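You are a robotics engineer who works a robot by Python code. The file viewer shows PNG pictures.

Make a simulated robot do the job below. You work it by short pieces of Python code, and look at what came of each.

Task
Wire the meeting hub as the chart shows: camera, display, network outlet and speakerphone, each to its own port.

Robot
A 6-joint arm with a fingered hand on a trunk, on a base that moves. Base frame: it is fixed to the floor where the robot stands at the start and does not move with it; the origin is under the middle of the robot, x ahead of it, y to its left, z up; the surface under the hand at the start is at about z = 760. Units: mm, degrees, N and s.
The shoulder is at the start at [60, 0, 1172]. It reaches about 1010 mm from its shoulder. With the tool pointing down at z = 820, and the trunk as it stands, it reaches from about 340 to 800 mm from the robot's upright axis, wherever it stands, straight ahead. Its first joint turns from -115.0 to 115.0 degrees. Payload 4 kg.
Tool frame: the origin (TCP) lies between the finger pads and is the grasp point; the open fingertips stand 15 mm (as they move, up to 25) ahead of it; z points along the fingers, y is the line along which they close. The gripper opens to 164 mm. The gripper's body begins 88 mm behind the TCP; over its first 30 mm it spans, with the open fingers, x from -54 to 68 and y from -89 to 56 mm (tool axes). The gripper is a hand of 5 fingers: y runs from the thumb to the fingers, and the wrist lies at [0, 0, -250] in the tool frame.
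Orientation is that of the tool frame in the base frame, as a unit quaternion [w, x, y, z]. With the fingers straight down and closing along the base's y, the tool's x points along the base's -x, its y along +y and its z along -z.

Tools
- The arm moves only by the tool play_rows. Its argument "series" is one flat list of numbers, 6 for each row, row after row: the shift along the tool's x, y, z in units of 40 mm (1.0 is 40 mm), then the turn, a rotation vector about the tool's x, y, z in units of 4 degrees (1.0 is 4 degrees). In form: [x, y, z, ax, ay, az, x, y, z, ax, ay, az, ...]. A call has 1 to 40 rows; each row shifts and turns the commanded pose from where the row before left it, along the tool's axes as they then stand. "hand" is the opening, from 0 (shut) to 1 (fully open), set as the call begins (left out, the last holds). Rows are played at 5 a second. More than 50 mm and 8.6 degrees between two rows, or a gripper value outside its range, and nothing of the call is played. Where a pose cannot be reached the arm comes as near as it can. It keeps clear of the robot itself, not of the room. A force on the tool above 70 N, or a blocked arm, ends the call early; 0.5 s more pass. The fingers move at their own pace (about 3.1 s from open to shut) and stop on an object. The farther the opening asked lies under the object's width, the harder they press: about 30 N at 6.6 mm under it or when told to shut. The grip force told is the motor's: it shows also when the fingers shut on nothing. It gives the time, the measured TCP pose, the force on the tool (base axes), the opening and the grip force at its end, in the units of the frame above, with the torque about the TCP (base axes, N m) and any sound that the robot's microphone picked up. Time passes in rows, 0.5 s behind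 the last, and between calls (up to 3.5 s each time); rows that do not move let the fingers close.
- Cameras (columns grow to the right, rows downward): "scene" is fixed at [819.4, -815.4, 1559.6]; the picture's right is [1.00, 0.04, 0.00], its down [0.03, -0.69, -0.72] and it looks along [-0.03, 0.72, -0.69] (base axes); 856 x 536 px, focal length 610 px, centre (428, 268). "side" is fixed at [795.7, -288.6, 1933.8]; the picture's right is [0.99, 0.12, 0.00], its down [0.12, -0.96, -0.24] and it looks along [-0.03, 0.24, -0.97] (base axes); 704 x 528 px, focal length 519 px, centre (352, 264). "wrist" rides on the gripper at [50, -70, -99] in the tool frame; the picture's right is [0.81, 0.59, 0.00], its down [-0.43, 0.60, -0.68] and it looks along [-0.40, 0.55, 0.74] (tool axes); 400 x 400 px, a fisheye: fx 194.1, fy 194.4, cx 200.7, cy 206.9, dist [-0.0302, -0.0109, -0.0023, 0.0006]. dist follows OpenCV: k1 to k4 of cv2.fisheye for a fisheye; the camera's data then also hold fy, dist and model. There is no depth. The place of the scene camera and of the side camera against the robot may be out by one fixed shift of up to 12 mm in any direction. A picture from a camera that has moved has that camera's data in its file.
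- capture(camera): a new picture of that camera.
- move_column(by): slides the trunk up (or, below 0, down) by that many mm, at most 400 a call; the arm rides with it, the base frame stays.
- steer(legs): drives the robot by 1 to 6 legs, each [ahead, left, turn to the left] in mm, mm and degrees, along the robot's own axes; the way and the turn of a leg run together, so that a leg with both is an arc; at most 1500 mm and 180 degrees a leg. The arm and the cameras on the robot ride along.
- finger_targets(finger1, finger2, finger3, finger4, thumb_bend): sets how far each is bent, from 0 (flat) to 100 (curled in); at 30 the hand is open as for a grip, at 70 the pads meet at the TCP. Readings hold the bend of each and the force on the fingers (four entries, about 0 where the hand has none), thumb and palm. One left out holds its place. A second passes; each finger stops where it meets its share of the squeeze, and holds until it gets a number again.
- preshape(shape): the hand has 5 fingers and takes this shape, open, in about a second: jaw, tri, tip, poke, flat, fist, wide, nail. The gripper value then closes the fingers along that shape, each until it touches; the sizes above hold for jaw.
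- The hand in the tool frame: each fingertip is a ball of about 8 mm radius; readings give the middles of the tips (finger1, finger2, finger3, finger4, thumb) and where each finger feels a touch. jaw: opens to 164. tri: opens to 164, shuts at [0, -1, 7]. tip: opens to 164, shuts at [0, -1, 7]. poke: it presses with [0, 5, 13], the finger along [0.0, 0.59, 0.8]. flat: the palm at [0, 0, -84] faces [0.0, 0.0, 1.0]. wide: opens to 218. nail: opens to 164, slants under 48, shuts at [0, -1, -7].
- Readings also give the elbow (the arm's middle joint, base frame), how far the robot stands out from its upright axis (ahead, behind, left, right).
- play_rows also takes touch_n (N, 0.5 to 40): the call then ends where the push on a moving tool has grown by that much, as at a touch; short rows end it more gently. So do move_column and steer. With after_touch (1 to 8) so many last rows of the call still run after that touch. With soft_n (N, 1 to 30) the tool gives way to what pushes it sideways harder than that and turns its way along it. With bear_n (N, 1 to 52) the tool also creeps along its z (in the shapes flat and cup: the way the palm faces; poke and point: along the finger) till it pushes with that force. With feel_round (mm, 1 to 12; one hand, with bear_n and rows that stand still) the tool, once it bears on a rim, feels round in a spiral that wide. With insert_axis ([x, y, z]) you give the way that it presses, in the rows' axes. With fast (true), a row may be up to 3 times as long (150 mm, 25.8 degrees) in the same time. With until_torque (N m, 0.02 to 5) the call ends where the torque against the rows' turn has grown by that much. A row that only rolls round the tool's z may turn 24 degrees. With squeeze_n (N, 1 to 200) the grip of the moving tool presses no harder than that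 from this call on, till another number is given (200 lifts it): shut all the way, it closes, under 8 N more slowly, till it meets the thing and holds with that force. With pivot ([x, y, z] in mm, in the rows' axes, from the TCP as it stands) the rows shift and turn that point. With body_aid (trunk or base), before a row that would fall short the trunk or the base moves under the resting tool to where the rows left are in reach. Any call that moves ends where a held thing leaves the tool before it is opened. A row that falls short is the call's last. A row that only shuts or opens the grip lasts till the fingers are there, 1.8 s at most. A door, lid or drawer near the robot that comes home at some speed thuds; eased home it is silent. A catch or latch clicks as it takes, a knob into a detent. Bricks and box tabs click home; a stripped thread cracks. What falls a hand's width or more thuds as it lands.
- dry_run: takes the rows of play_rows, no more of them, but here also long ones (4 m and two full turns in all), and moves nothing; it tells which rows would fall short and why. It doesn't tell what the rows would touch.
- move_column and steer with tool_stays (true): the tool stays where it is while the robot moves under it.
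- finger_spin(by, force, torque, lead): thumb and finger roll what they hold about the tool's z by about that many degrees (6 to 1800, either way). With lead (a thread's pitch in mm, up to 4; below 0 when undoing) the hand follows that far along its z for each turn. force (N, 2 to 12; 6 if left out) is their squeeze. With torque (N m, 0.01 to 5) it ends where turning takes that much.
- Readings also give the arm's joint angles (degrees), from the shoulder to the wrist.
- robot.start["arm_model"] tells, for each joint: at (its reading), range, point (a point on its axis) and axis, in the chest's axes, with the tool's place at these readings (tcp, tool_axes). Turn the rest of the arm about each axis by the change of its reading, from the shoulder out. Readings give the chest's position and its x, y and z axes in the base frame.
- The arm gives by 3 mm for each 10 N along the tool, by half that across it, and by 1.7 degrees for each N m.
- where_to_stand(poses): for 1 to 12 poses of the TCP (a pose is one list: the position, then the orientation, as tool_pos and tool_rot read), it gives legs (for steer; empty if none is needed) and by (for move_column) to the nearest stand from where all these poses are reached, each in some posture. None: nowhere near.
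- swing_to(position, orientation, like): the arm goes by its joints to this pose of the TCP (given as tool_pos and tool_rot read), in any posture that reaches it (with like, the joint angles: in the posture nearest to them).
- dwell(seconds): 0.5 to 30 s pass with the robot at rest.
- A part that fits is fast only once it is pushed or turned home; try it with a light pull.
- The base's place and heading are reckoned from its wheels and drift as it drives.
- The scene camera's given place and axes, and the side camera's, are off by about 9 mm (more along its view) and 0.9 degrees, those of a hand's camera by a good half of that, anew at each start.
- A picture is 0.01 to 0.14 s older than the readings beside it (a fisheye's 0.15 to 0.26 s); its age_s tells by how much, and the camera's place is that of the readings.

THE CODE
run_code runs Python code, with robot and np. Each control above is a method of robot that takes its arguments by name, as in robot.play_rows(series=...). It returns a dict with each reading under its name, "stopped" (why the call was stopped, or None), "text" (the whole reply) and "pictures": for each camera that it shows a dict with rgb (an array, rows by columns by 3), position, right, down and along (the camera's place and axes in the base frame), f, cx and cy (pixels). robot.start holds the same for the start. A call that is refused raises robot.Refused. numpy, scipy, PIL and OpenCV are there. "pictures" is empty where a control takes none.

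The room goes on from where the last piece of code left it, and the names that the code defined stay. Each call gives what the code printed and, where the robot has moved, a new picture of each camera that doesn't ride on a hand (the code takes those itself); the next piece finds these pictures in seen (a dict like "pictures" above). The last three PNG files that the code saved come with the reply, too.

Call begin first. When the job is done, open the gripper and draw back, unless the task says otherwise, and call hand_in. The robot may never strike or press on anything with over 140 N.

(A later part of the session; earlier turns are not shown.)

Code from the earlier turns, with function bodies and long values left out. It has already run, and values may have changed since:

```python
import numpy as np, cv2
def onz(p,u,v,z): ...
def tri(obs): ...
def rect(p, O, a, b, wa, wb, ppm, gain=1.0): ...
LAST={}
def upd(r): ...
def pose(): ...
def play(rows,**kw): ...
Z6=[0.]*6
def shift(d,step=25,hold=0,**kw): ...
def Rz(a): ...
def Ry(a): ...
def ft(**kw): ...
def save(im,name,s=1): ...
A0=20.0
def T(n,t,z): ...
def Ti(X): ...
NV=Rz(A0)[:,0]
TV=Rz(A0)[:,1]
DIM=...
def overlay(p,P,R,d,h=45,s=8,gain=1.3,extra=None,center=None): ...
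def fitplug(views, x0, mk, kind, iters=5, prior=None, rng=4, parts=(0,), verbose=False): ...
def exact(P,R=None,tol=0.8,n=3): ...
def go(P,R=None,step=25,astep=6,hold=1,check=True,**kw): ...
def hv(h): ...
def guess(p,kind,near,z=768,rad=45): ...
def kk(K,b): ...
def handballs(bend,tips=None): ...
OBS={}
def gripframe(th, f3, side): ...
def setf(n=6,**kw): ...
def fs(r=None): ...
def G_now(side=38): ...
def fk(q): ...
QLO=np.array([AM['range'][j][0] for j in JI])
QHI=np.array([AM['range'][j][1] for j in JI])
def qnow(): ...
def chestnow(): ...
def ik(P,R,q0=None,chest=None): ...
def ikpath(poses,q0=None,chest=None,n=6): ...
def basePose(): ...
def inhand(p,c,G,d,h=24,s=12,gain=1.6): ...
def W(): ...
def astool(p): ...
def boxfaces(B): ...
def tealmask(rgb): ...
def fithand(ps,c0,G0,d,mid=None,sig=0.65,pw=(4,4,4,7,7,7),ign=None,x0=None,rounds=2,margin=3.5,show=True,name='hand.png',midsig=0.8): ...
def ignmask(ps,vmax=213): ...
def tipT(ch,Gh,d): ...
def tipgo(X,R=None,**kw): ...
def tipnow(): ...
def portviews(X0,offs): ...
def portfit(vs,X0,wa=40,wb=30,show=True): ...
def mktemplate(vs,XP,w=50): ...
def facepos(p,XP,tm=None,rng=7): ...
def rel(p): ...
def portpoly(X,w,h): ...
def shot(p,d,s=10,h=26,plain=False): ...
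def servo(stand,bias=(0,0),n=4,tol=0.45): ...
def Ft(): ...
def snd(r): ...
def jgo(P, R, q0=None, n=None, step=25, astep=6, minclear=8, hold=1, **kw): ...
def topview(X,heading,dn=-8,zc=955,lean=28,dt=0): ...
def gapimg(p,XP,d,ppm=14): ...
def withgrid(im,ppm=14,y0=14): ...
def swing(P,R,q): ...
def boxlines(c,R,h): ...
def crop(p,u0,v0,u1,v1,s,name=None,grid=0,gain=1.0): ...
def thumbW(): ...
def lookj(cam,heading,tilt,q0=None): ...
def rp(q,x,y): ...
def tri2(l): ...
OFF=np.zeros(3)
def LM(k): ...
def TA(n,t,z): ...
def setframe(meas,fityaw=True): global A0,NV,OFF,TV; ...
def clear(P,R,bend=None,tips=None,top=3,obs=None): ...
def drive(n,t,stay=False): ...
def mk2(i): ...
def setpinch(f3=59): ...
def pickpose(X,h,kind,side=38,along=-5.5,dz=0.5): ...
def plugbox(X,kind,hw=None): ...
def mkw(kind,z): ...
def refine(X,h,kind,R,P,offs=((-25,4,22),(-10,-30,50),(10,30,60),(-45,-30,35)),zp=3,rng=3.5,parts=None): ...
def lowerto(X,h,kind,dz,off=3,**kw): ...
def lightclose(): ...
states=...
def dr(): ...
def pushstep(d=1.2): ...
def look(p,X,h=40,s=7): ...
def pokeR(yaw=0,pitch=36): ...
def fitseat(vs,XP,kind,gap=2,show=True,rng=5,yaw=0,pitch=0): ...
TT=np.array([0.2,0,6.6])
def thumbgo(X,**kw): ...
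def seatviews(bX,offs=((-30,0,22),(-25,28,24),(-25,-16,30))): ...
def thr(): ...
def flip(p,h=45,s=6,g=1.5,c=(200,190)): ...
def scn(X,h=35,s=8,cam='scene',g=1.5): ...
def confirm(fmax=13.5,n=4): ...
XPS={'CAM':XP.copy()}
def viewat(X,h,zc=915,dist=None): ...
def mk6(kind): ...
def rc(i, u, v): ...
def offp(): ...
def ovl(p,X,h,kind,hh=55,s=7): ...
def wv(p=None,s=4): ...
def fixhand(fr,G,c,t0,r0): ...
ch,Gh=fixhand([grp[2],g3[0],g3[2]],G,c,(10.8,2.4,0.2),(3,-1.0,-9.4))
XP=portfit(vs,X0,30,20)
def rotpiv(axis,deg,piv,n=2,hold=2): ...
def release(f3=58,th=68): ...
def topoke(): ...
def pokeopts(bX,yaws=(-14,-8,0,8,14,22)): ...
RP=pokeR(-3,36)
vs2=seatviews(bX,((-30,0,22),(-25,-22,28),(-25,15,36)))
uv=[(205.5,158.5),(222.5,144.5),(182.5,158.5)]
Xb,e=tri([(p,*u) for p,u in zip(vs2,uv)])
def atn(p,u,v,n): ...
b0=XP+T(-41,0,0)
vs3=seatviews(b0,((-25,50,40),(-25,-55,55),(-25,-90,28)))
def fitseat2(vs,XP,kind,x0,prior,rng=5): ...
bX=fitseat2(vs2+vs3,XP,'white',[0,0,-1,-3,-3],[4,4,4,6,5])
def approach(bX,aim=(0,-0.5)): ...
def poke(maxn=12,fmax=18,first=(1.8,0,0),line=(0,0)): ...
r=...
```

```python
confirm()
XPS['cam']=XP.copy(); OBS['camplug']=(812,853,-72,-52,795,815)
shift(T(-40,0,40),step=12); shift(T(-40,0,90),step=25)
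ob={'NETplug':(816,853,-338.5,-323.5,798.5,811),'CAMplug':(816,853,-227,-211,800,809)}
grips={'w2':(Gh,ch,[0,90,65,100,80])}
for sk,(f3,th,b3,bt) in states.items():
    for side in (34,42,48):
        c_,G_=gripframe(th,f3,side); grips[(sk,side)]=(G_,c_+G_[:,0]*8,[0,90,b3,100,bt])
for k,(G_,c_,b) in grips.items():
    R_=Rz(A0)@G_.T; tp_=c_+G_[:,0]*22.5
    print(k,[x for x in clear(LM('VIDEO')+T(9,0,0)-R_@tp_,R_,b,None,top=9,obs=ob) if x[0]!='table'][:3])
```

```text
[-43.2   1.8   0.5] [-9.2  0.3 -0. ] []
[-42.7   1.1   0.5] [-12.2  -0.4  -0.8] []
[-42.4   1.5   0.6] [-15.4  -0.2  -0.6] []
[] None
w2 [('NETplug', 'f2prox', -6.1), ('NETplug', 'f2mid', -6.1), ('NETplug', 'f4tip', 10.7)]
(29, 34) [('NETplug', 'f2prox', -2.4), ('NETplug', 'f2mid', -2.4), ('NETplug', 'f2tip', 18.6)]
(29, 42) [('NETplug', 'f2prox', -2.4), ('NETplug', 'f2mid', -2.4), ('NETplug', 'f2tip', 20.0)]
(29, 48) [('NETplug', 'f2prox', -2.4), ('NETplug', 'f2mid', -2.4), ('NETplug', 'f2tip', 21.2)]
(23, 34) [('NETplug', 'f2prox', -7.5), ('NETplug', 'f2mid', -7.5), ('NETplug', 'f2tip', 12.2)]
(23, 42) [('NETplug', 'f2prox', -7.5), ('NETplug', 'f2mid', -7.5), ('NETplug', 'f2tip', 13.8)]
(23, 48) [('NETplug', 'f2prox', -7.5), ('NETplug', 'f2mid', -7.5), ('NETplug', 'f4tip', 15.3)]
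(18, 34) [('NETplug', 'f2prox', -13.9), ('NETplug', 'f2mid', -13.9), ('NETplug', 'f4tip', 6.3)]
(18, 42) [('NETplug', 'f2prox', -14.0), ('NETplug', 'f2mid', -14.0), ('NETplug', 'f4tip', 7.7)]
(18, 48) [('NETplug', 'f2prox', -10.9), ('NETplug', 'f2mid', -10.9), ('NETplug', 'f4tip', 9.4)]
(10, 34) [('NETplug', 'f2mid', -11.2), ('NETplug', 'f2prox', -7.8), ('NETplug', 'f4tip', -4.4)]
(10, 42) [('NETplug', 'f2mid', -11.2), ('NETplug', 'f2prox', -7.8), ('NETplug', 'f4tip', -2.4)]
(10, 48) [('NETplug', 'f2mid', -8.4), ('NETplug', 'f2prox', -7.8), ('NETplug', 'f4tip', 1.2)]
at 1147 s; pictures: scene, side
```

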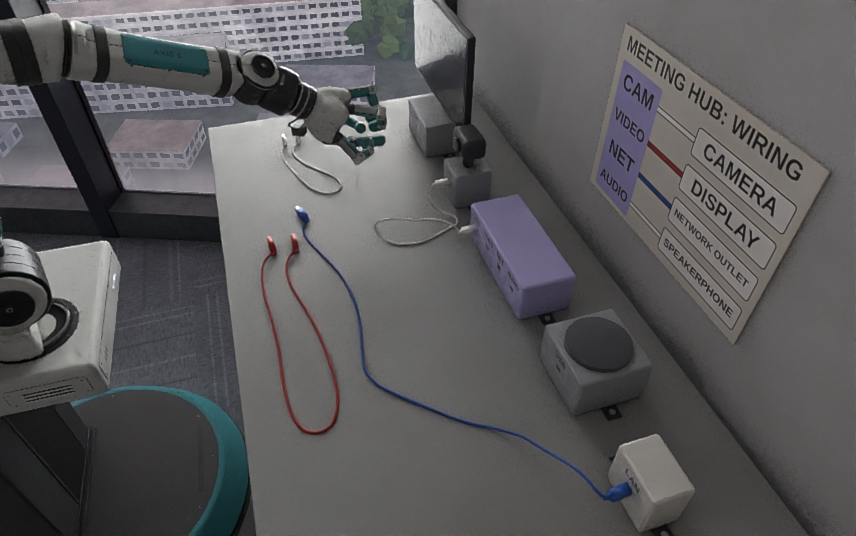

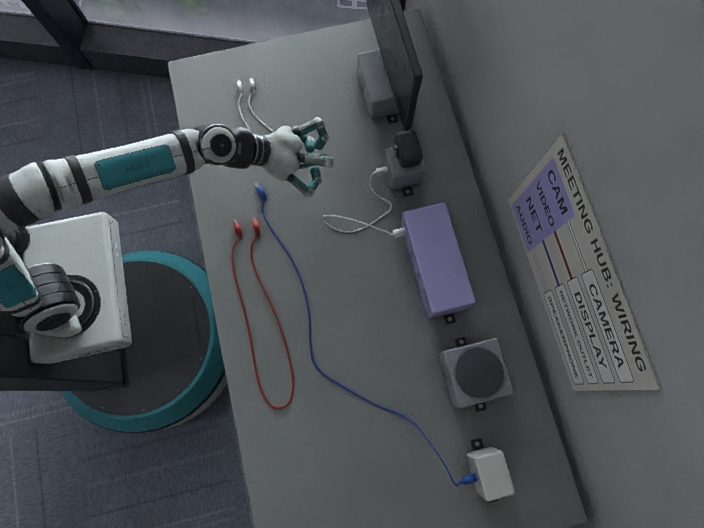

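```python
shift(T(-60,0,30),step=25)
r=upd(robot.preshape(shape='jaw')); play([Z6]*3,hand=1.0)
setpinch()
def sols(P,R,seeds=([-30,20,110,60,40,-30],[-30,20,110,-60,-40,60],[-10,20,110,90,60,-90],[0,20,110,0,60,-120],[-30,20,110,-45,30,100],[0,20,110,60,60,30])):
    out=[]
    for s in seeds:
        q,e=ik(P,R,np.array(s,float))
        q=(q+180)%360-180
        if e<1 and not any(np.abs(q-a).max()<2 for a in out): out.append(q)
    return [(q.round().tolist(),round(np.minimum(q-QLO,QHI-q).min())) for q in out]
for nm,X_,h_,k in [('b1',TA(550,-20,768),125,'blue'),('r1',TA(473,-115,771.5),114,'red'),('r2',TA(519,-117,771.5),114,'red'),('park',TA(690,-420,768),70,'blue'),('park',TA(690,-420,768),45,'blue')]:
    P,R=pickpose(X_,h_,k,side=40); print(nm,sols(P,R))
print(qnow().round())
```

```text
[6.0, 90.0, 59.0, 100.0, 74.0] [[110.6, -35.7, -10.0], [-8.3, -12.8, -28.2], [-18.9, 25.1, 8.1], [21.0, 6.4, -51.8], [-0.2, -3.1, 3.8]]
b1 [([-0.0, 15.0, 118.0, 54.0, 55.0, -78.0], 26), ([-0.0, 15.0, 118.0, -126.0, -55.0, 102.0], 26)]
r1 [([14.0, 1.0, 135.0, 55.0, 55.0, -83.0], 12), ([14.0, 1.0, 135.0, -125.0, -55.0, 97.0], 12)]
r2 [([12.0, 8.0, 127.0, 55.0, 55.0, -81.0], 20), ([12.0, 8.0, 127.0, -125.0, -55.0, 99.0], 20)]
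park [([31.0, 29.0, 97.0, 56.0, 44.0, -57.0], 37), ([31.0, 29.0, 97.0, -124.0, -44.0, 123.0], 37)]
park [([25.0, 22.0, 107.0, 59.0, 21.0, -38.0], 40), ([25.0, 22.0, 107.0, -121.0, -21.0, 142.0], 30)]
[-21.  -4. 115. -47.  24.  57.]
at 1167 s; pictures: scene, side
```

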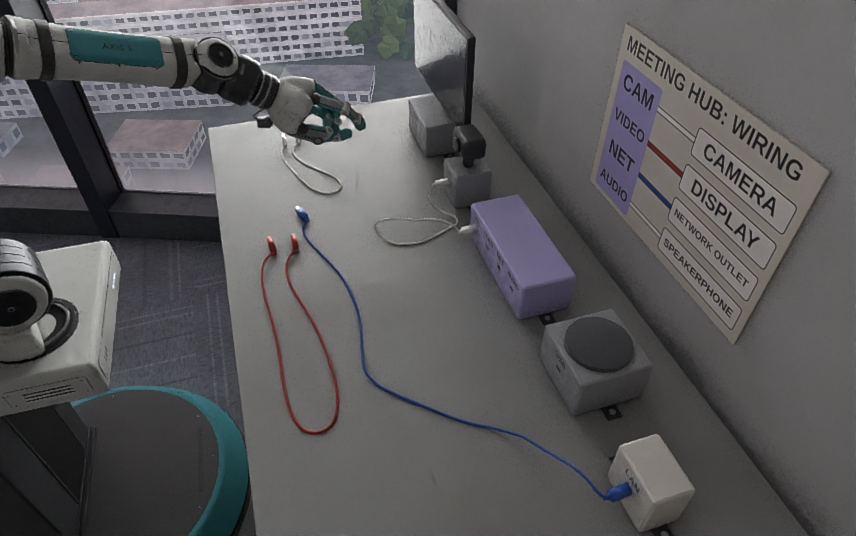

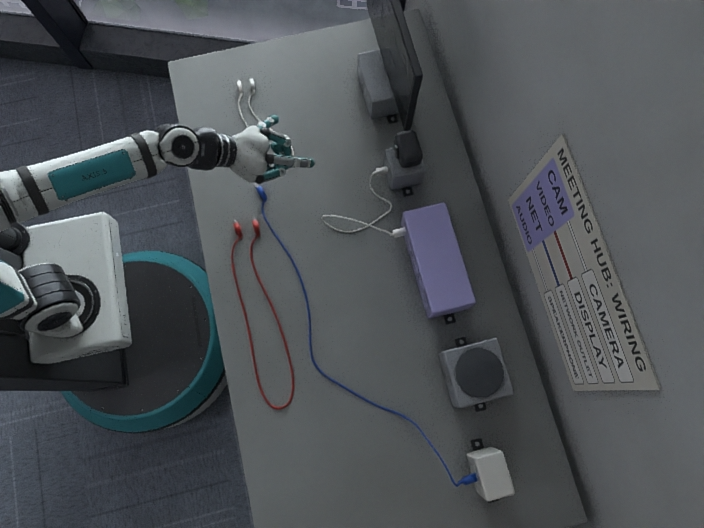

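```python
X=TA(550,-20,768); h=125; kind='blue'; D=DIM[kind]
P,R=pickpose(X,h,kind,side=40)
jgo(P+[0,0,100],R,np.array([0,15,118,54,55,-78.]),astep=7); print(qnow().round())
def pviews(P,R,h,offs=((-25,4,30),(-10,-30,55),(0,20,55),(-50,-25,38))):
    vs=[]
    for o in offs:
        go(P+Rz(h)@np.array(o,float),R,step=15,hold=4,check=False); vs.append(W())
    return vs
vb=pviews(P,R,h)
g=[guess(p,kind,X) for p in vb]; print(g)
save(np.hstack([ovl(p,X,h,kind,hh=36,s=6) for p in vb]),'w.png')
```

```text
[ -0.   6. 113.  48.  64. -66.]
[array([526.04, 171.67, 768.  ]), array([523.51, 167.97, 768.  ]), array([515.14, 169.35, 768.  ]), array([523.74, 167.71, 768.  ])]
at 1179 s; pictures: scene, side, w.png
```

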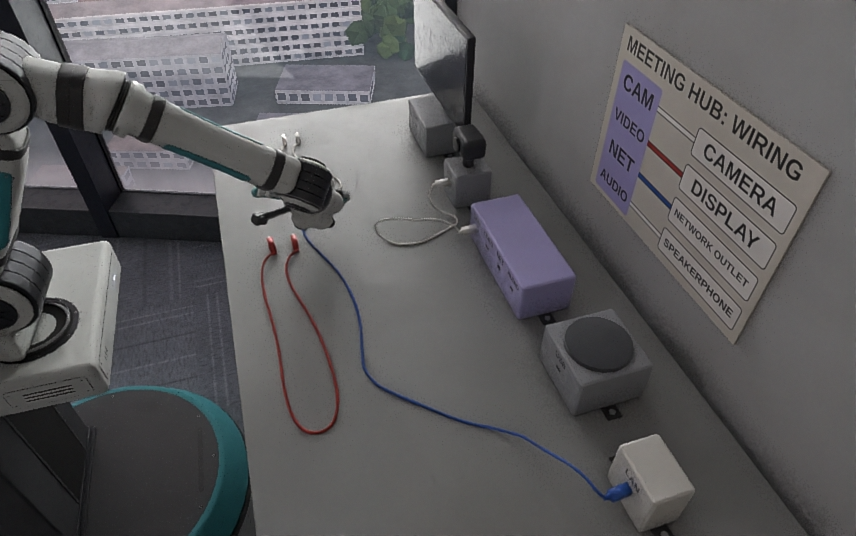

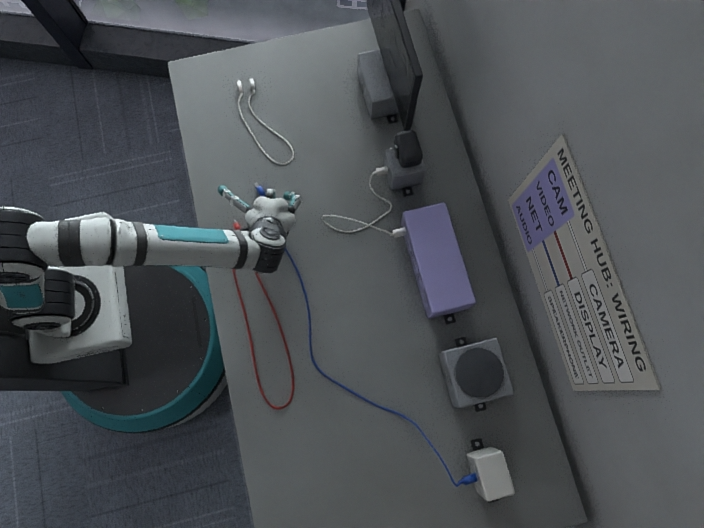

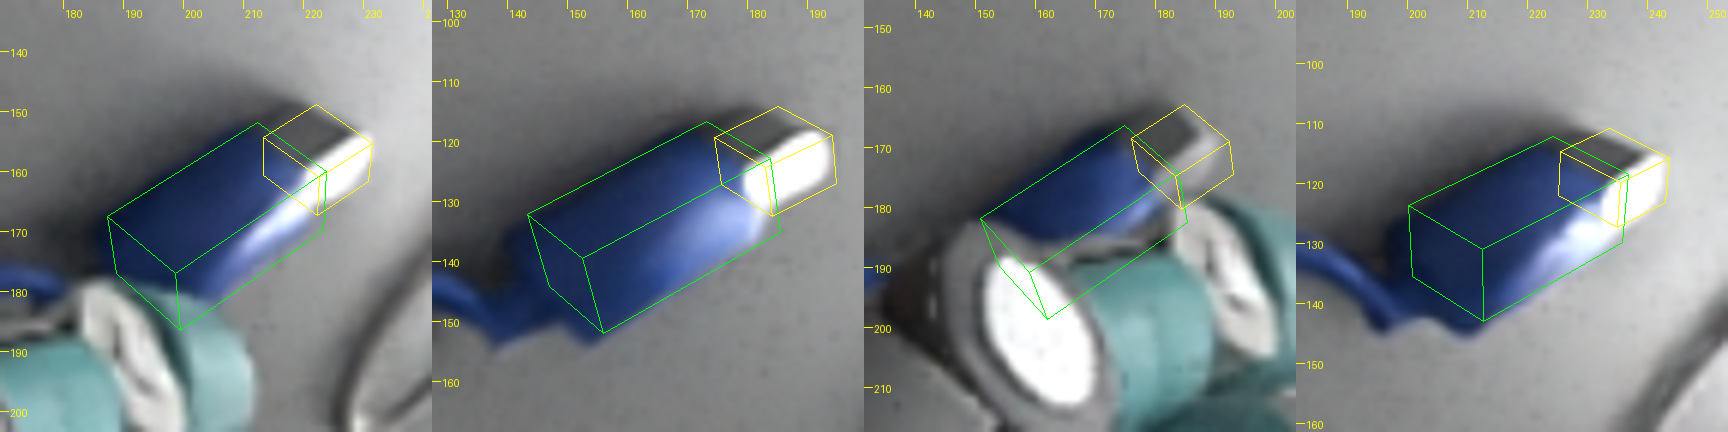

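```python
def fit6(vs,X,h,kind,prior=(6,6,3,6,3,6),rng=4):
    x=fitplug(vs,[*X[:3],h,0,0],mk6(kind),kind,prior=list(prior),rng=rng,iters=6,parts=(0,1) if kind=='white' else (0,),verbose=True); print(x,Ti(x[:3])-OFF)
    save(np.hstack([overlay(q,*mk6(kind)(x,0),h=32,s=6,gain=1.2) for q in vs]),'fit.png'); return x
x6=fit6(vb,X,h,kind)
X=np.array([x6[0],x6[1],768.2]); h=x6[3]
P,R=lowerto(X,h,kind,1.5,side=40); print(Ft().round(1),LAST['finger forces'])
p=W(); save(ovl(p,X,h,kind),'w.png')
```

```text
n 136 med abs 0.29 rms 0.46
[522.79 170.55 766.29 129.63   0.01  -1.79] [552.03 -22.06 766.29]
lowered stopped in row 15: the force on the tool changed by as much as was asked; the commanded pose now lies on the row's line, as far along as the tool got off [2.11 2.38 0.23] [0.1, 0.0, 0.0, 0.1, 0.0, 0.0]
[-0.4  0.4 -0.6] [0.1, 0.0, 0.0, 0.1, 0.0, 0.0]
at 1184 s; pictures: scene, side, fit.png, w.png
```

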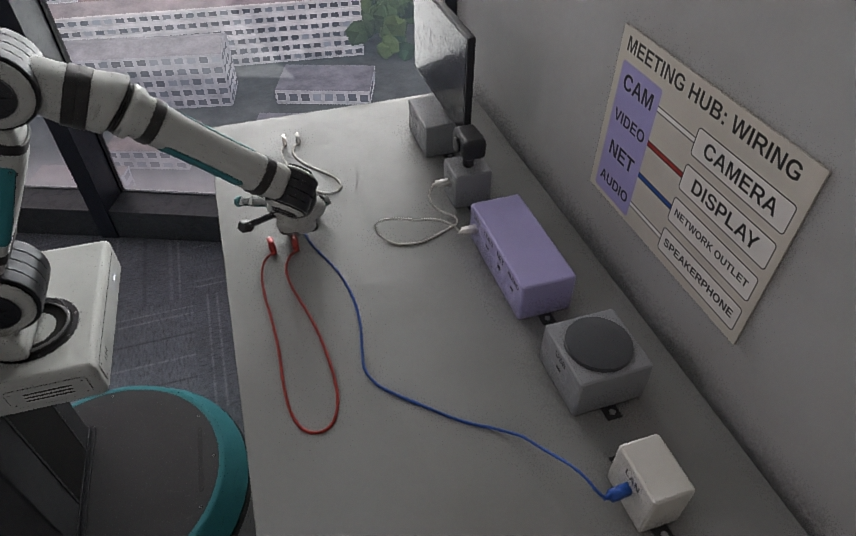

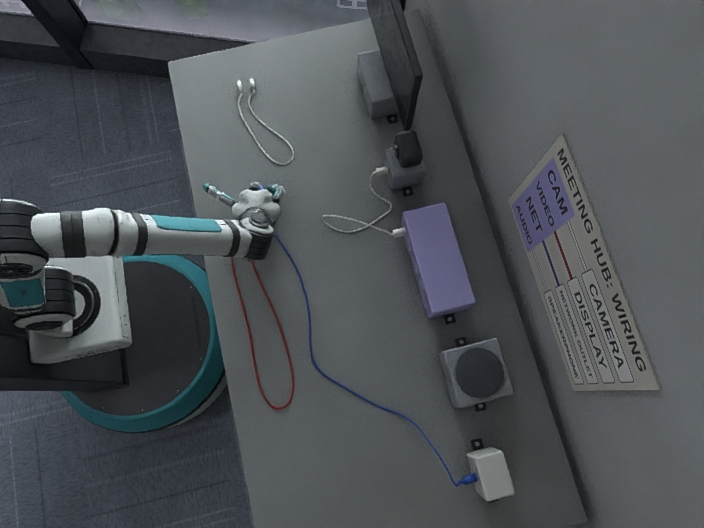

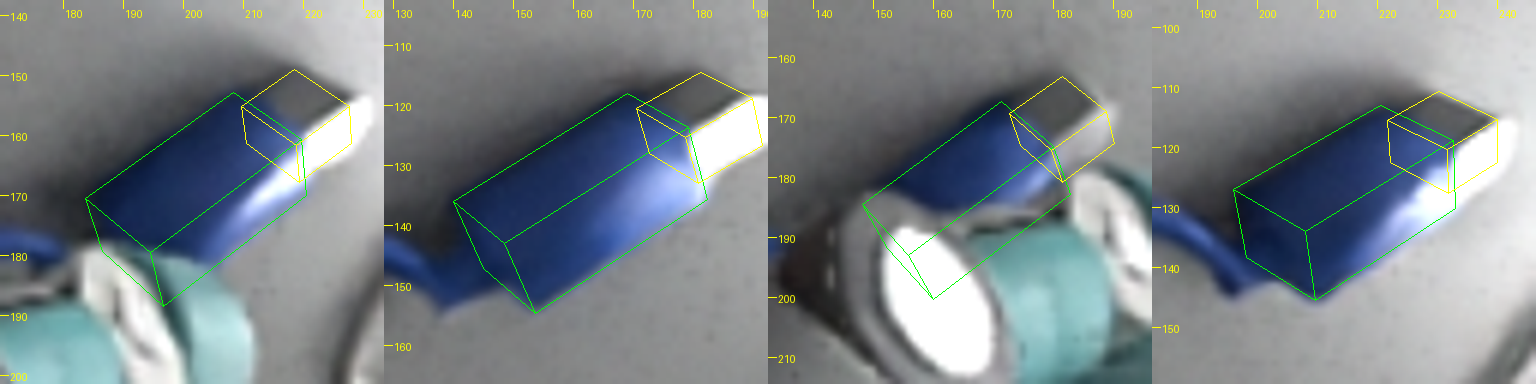

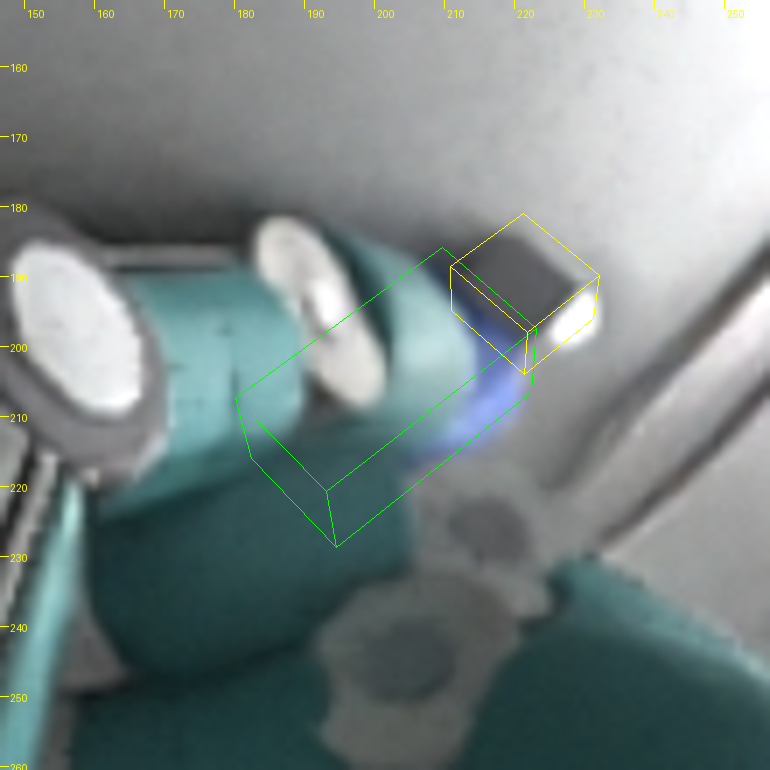

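```python
L=hv(h+90); r=shift(-hv(h)*3-L*1.5,step=1,hold=2); print(offp())
lightclose()
r=shift(np.array([0,0,3.]),step=1.5,hold=1); fs()
r=play([Z6],squeeze_n=30); r=ft(finger3=73,thumb_bend=73); fs()
r=shift(np.array([0,0,25.]),step=5,hold=3); fs()
save(wv(s=6),'w.png')
```

```text
[-1.2  1.1  1.7]
bend [6.0, 90.0, 62.0, 100.0, 72.0] f3 [-14.3  19.3   8.3] th [-0.1 -0.6  1.1] dist 25.5 skew 16 ff [0.0, 0.0, 1.1, 0.0, 1.0, 0.0] F [0.11, -0.12, -0.04]
bend [6.0, 89.0, 61.0, 100.0, 77.0] f3 [-13.   19.1  10.4] th [0.5 0.2 1.4] dist 24.9 skew 21 ff [0.0, 0.0, 3.1, 0.0, 2.7, 0.0] F [0.16, -0.57, 1.36]
bend [6.0, 89.0, 61.0, 100.0, 75.0] f3 [-10.3  20.2  10.8] th [ 0.4  1.2 -0.7] dist 24.7 skew 28 ff [0.0, 0.1, 5.8, 0.0, 4.5, 0.0] F [0.21, -0.21, 2.26]
bend [6.0, 89.0, 62.0, 100.0, 73.0] f3 [-11.9  17.2   9.4] th [ 0.1 -1.3  0.6] dist 23.7 skew 22 ff [0.0, 0.0, 2.8, 0.1, 2.8, 0.0] F [0.3, -0.3, 0.3]
bend [6.0, 90.0, 62.0, 100.0, 73.0] f3 [-10.6  17.6  10.9] th [0.  0.1 0.1] dist 23.1 skew 28 ff [0.0, 0.0, 8.8, 0.1, 8.9, 0.1] F [0.05, -0.38, -0.21]
bend [6.0, 90.0, 62.0, 100.0, 74.0] f3 [-10.2  18.8  10.5] th [0.  0.1 0.1] dist 23.7 skew 26 ff [0.0, 0.0, 9.0, 0.0, 9.0, 0.1] F [-0.07, 0.14, 0.02]
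at 1195 s; pictures: scene, side, w.png
```

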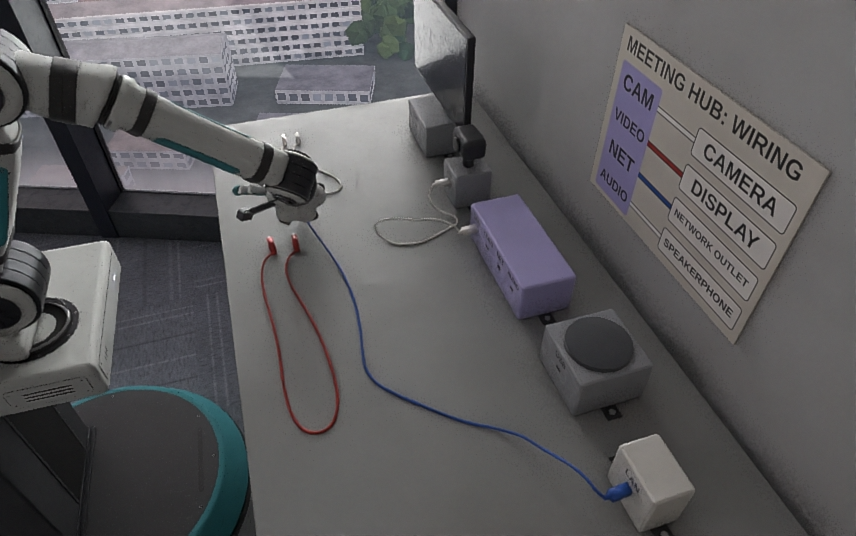

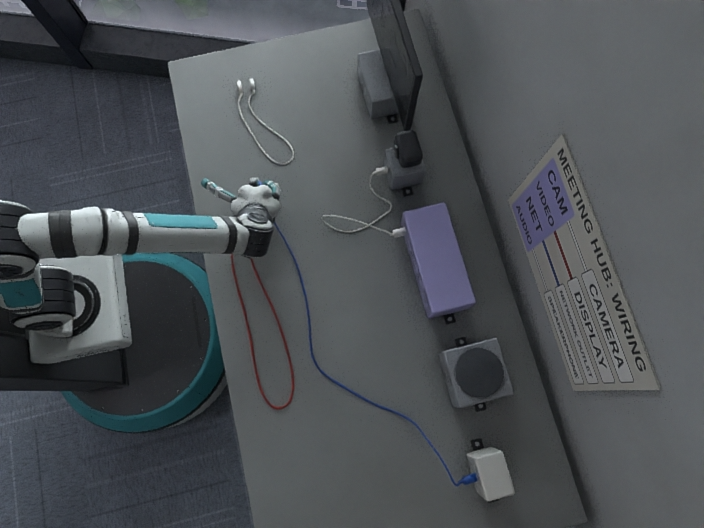

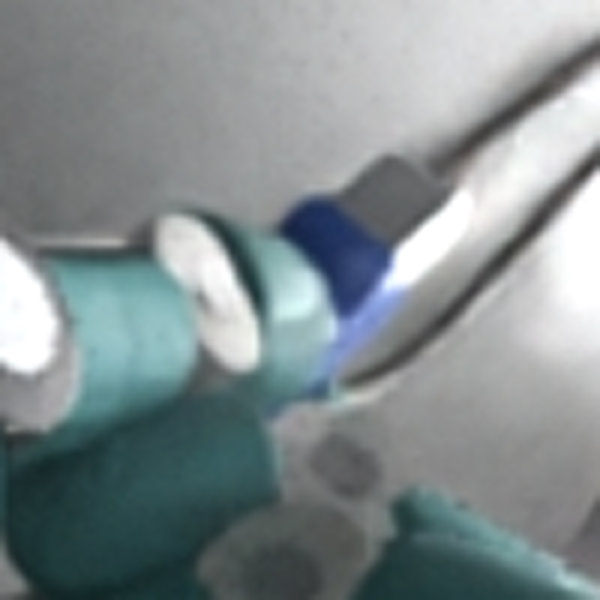

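```python
shift(np.array([0,0,60.]),step=12,hold=0)
for n_,t_,z_,h_ in [(660,-170,860,110),(720,-330,860,80),(720,-470,830,55)]:
    P,R=pickpose(TA(n_,t_,z_),h_,kind,side=40); jgo(P,R,step=20,astep=5,hold=2); fs()
print(qnow().round())
```

```text
bend [6.0, 90.0, 62.0, 100.0, 74.0] f3 [-10.2  18.8  10.5] th [0.  0.1 0.1] dist 23.7 skew 26 ff [0.0, 0.0, 9.0, 0.0, 8.9, 0.1] F [0.24, -0.06, -0.28]
bend [6.0, 90.0, 62.0, 100.0, 75.0] f3 [-10.2  18.8  10.5] th [0.  0.1 0.1] dist 23.7 skew 26 ff [0.0, 0.0, 8.9, 0.0, 8.8, 0.1] F [0.14, -0.16, -0.42]
bend [6.0, 90.0, 62.0, 100.0, 75.0] f3 [-10.2  18.8  10.5] th [0.  0.1 0.1] dist 23.7 skew 26 ff [0.1, 0.1, 8.9, 0.0, 9.0, 0.0] F [-0.05, -0.45, -0.23]
[ 30.  27.  90.  47.  39. -34.]
at 1206 s; pictures: scene, side
```

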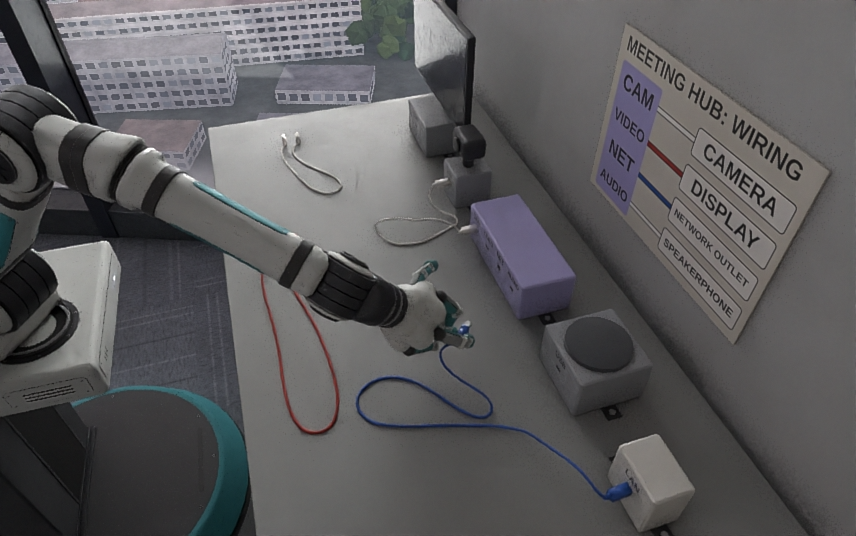

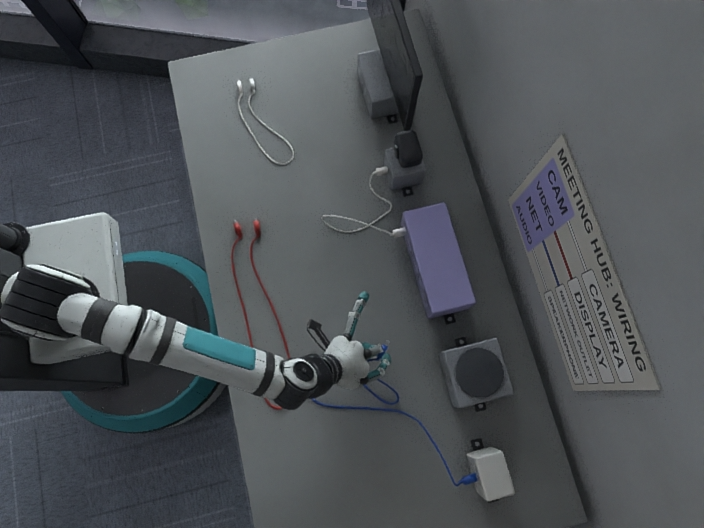

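```python
Xpk=TA(715,-450,768.2); hpk=70
P,R=pickpose(Xpk,hpk,kind,side=40,dz=1.5)
go(P+[0,0,14],R,step=12,astep=4,hold=1)
r=shift(np.array([0,0,-16.]),step=1.2,touch_n=2,hold=2); print(r['stopped'],pose()[0]-P); fs()
r=play([Z6]*2,squeeze_n=6); r=ft(finger3=57,thumb_bend=69); play([Z6]*2); fs()
shift(np.array([0,0,25.])+hv(hpk+90)*1,step=4,hold=3); p=W(); shift(np.array([0,0,70.]),step=20)
save(ovl(p,Xpk,hpk,kind),'w.png')
```

```text
stopped in row 16: the force on the tool changed by as much as was asked; the commanded pose now lies on the row's line, as far along as the tool got [ 0.01 -0.6  -0.97]
bend [6.0, 90.0, 62.0, 100.0, 75.0] f3 [-10.6  20.3  11.8] th [ 0.2  1.7 -1. ] dist 25.0 skew 31 ff [0.0, 0.0, 9.5, 0.0, 8.8, 0.0] F [-0.13, -0.34, 2.25]
bend [6.0, 89.0, 57.0, 100.0, 69.0] f3 [-17.   28.1  12. ] th [ 0.2 -5.2  1.4] dist 38.9 skew 16 ff [0.0, 0.1, 0.0, 0.0, 3.7, 0.1] F [1.78, -0.12, 4.8]
at 1217 s; pictures: scene, side, w.png
```

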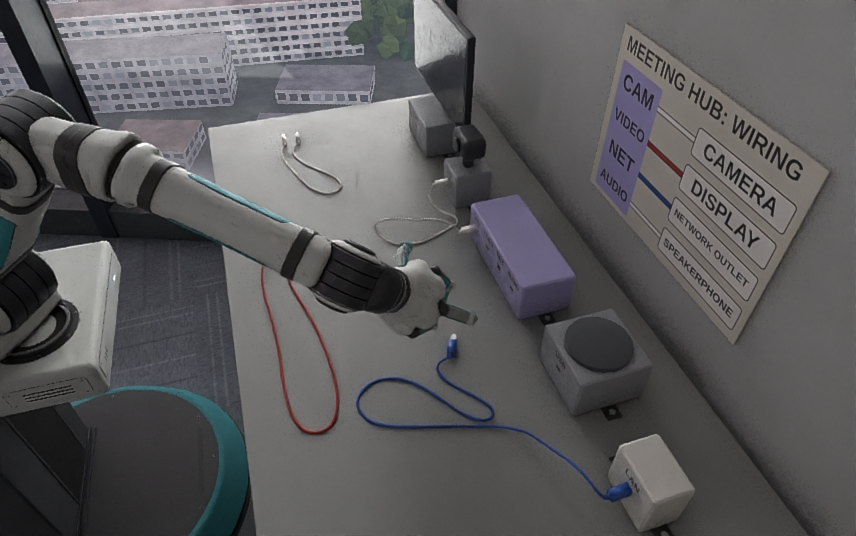

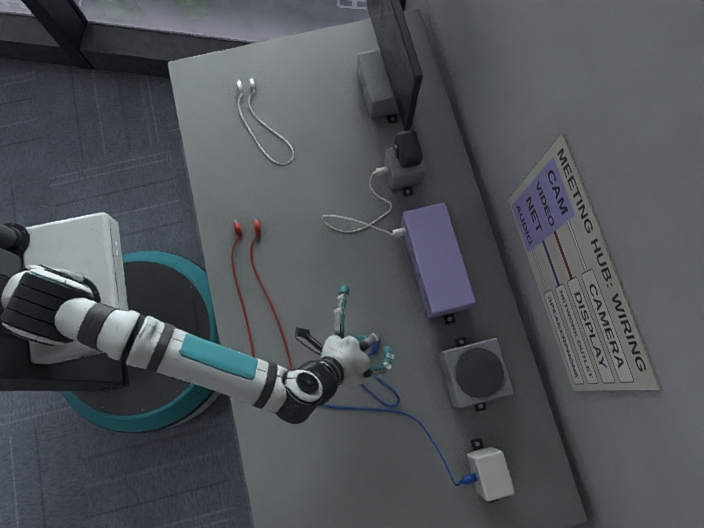

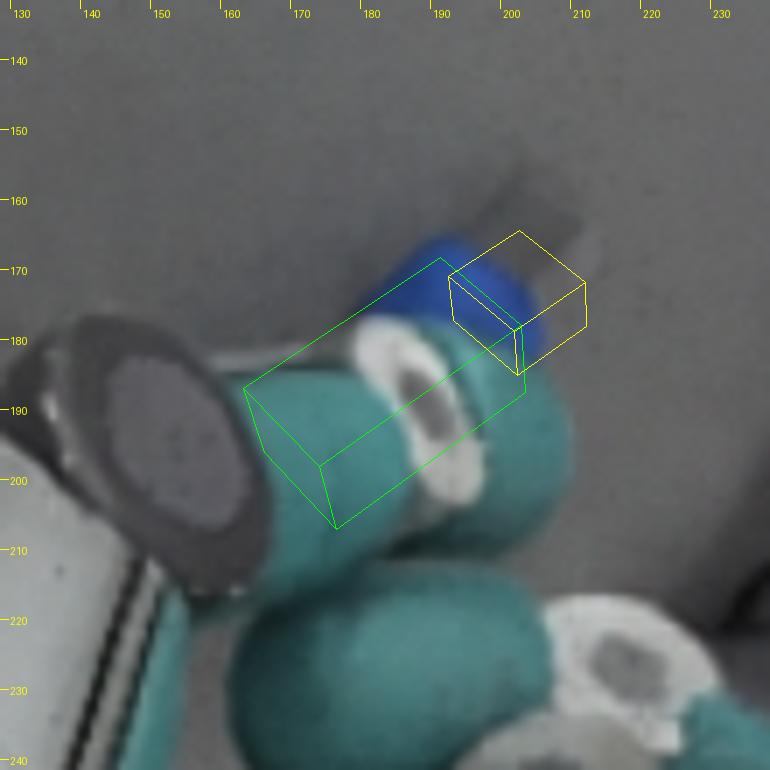

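```python
play([Z6],squeeze_n=200); setf(thumb_bend=72,finger3=59); print(LAST['bend'],LAST['fingertips'])
kind='red'; D=DIM[kind]
X=TA(473,-115,771.5); h=114
P,R=pickpose(X,h,kind,side=42)
jgo(P+[0,0,100],R,astep=7); print(qnow().round())
vb=pviews(P,R,h,offs=((-28,4,34),(-12,-30,55),(-8,22,60),(-50,-25,42)))
X2=TA(519,-117,771.5)
save(np.vstack([np.hstack([ovl(p,X_,h,kind,hh=36,s=6) for p in vb]) for X_ in (X,X2)]),'w.png')
```

```text
[6.0, 90.0, 59.0, 100.0, 72.0] [[110.6, -35.7, -10.0], [-8.5, -12.3, -28.9], [-18.0, 24.0, 7.7], [21.1, 6.9, -52.0], [0.0, -2.7, 3.0]]
[ 15.  -8. 129.  49.  66. -70.]
at 1233 s; pictures: scene, side, w.png
```

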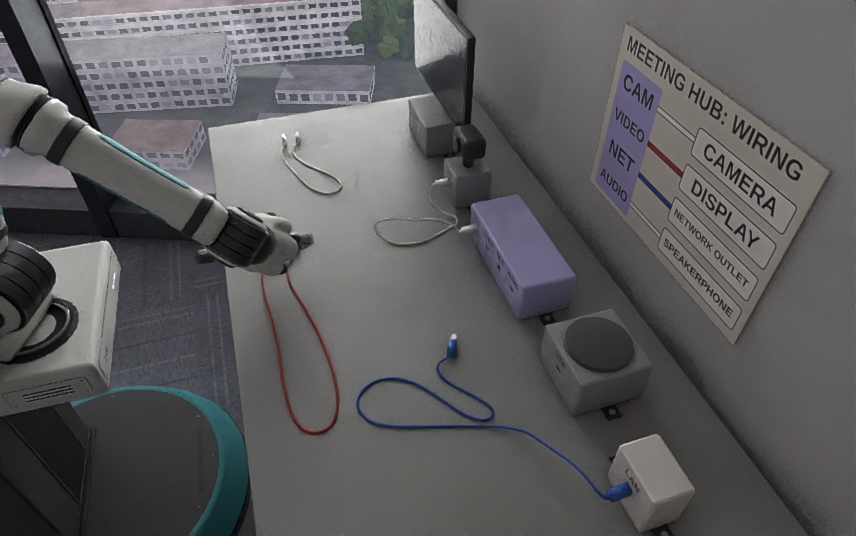

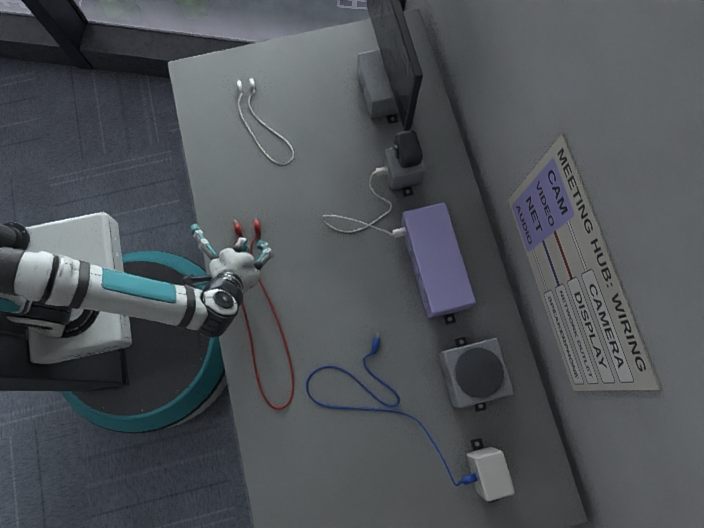

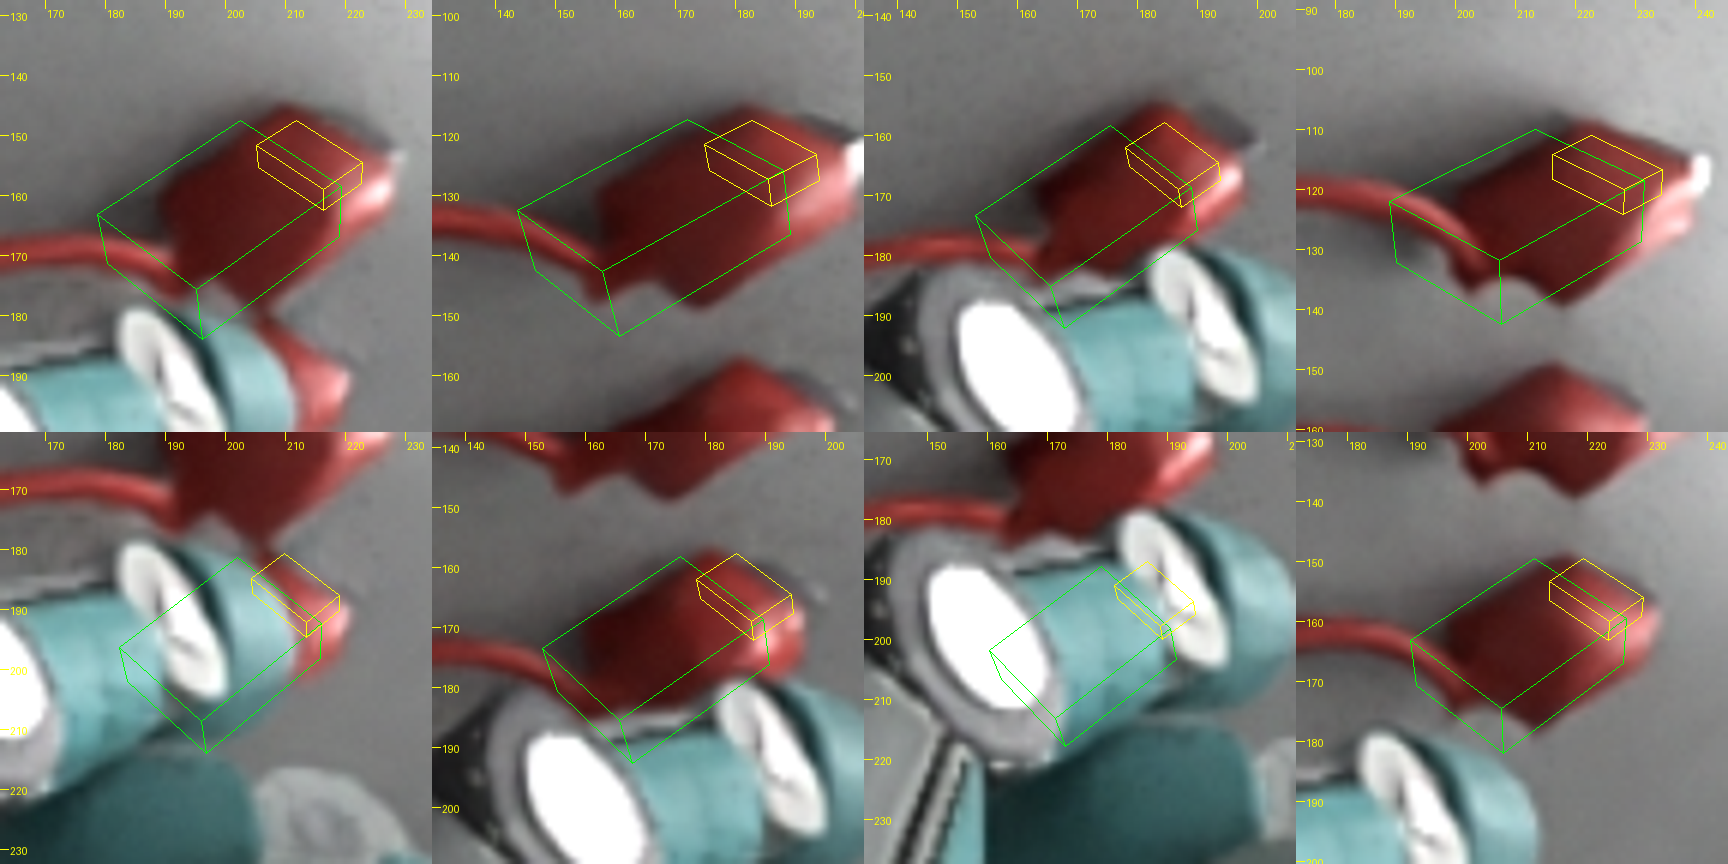

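```python
xr2=fit6([vb[1],vb[3]],X2+hv(h)*6,100,kind,prior=(6,6,1,10,2,4),rng=5)
xr1=fit6(vb,X+hv(h)*8.5-hv(h+90)*2.5,110,kind,prior=(6,6,3,10,3,6),rng=5)
X=np.array([xr1[0],xr1[1],771.5]); h=xr1[3]
P,R=pickpose(X,h,kind,side=42,dz=0,along=-7)
print(clear(P,R,top=6,obs={'r2':plugbox([*xr2[:2],771.5,xr2[3]],'red')}))
```

```text
n 66 med abs 0.2 rms 0.35
[526.48  77.14 771.99 107.41   0.37   0.25] [ 520.46 -110.05  771.99]
n 166 med abs 0.2 rms 0.41
[482.28  66.22 771.96 115.92   0.79   0.04] [ 475.4  -103.62  771.96]
[('table', 'f5tip', 1.2), ('table', 'f5mid', 1.4), ('r2', 'f3tip', 2.4), ('table', 'f3tip', 3.8), ('r2', 'f3mid', 4.3), ('table', 'f5prox', 6.5)]
at 1233 s; pictures: fit.png
```

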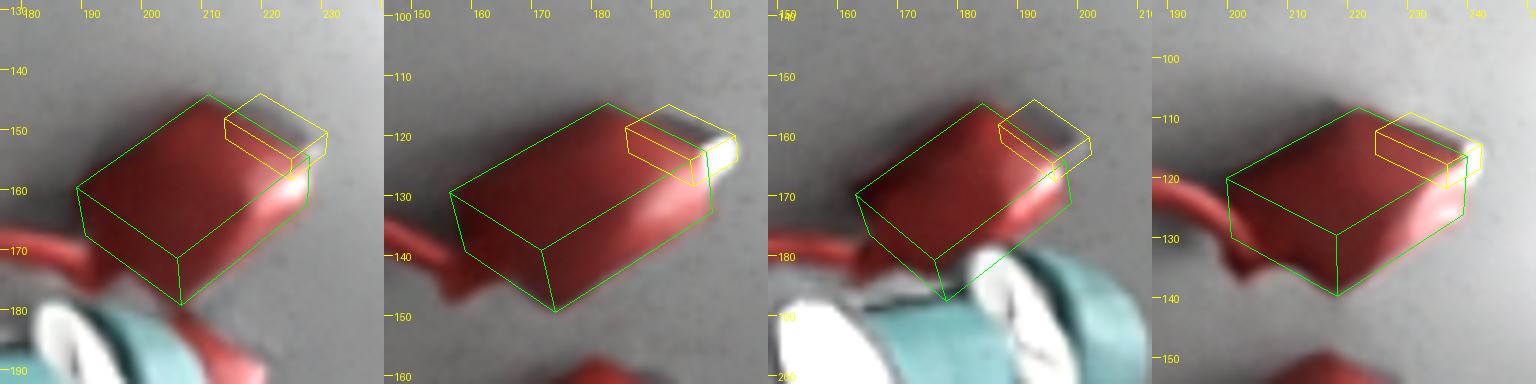

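```python
X=np.array([xr1[0],xr1[1],771.7])
P,R=lowerto(X,h,kind,0.5,side=42,along=-7.5); print(Ft().round(1),LAST['finger forces'])
p=W(); a=ovl(p,X,h,kind)
lightclose(); print(offp())
p=W(); save(np.hstack([a,ovl(p,X,h,kind)]),'w.png')
```

```text
lowered None off [-1.9   0.78  2.18] [0.1, 0.0, 0.1, 0.1, 0.0, 0.1]
off [ 1.59  0.86 -0.82]
[-0.3 -0.1  0.2] [0.0, 0.0, 0.2, 0.0, 0.0, 0.0]
bend [6.0, 89.0, 61.0, 100.0, 73.0] f3 [-12.9  18.7  10.4] th [-0.4 -0.8  1.7] dist 24.7 skew 21 ff [0.0, 0.1, 0.9, 0.1, 0.7, 0.0] F [0.15, 0.08, -0.12]
bend [6.0, 89.0, 61.0, 100.0, 74.0] f3 [-12.4  17.9  10.3] th [ 0.5  1.2 -0.3] dist 23.6 skew 27 ff [0.1, 0.1, 4.0, 0.0, 4.0, 0.0] F [0.2, -0.32, 0.4]
bend [6.0, 89.0, 63.0, 100.0, 71.0] f3 [-11.8  15.5   9.9] th [-0.2 -3.1  2. ] dist 23.3 skew 20 ff [0.0, 0.0, 3.3, 0.1, 3.3, 0.0] F [0.06, 0.04, 0.07]
[ 1.6  0.9 -0.9]
at 1245 s; pictures: scene, side, w.png
```

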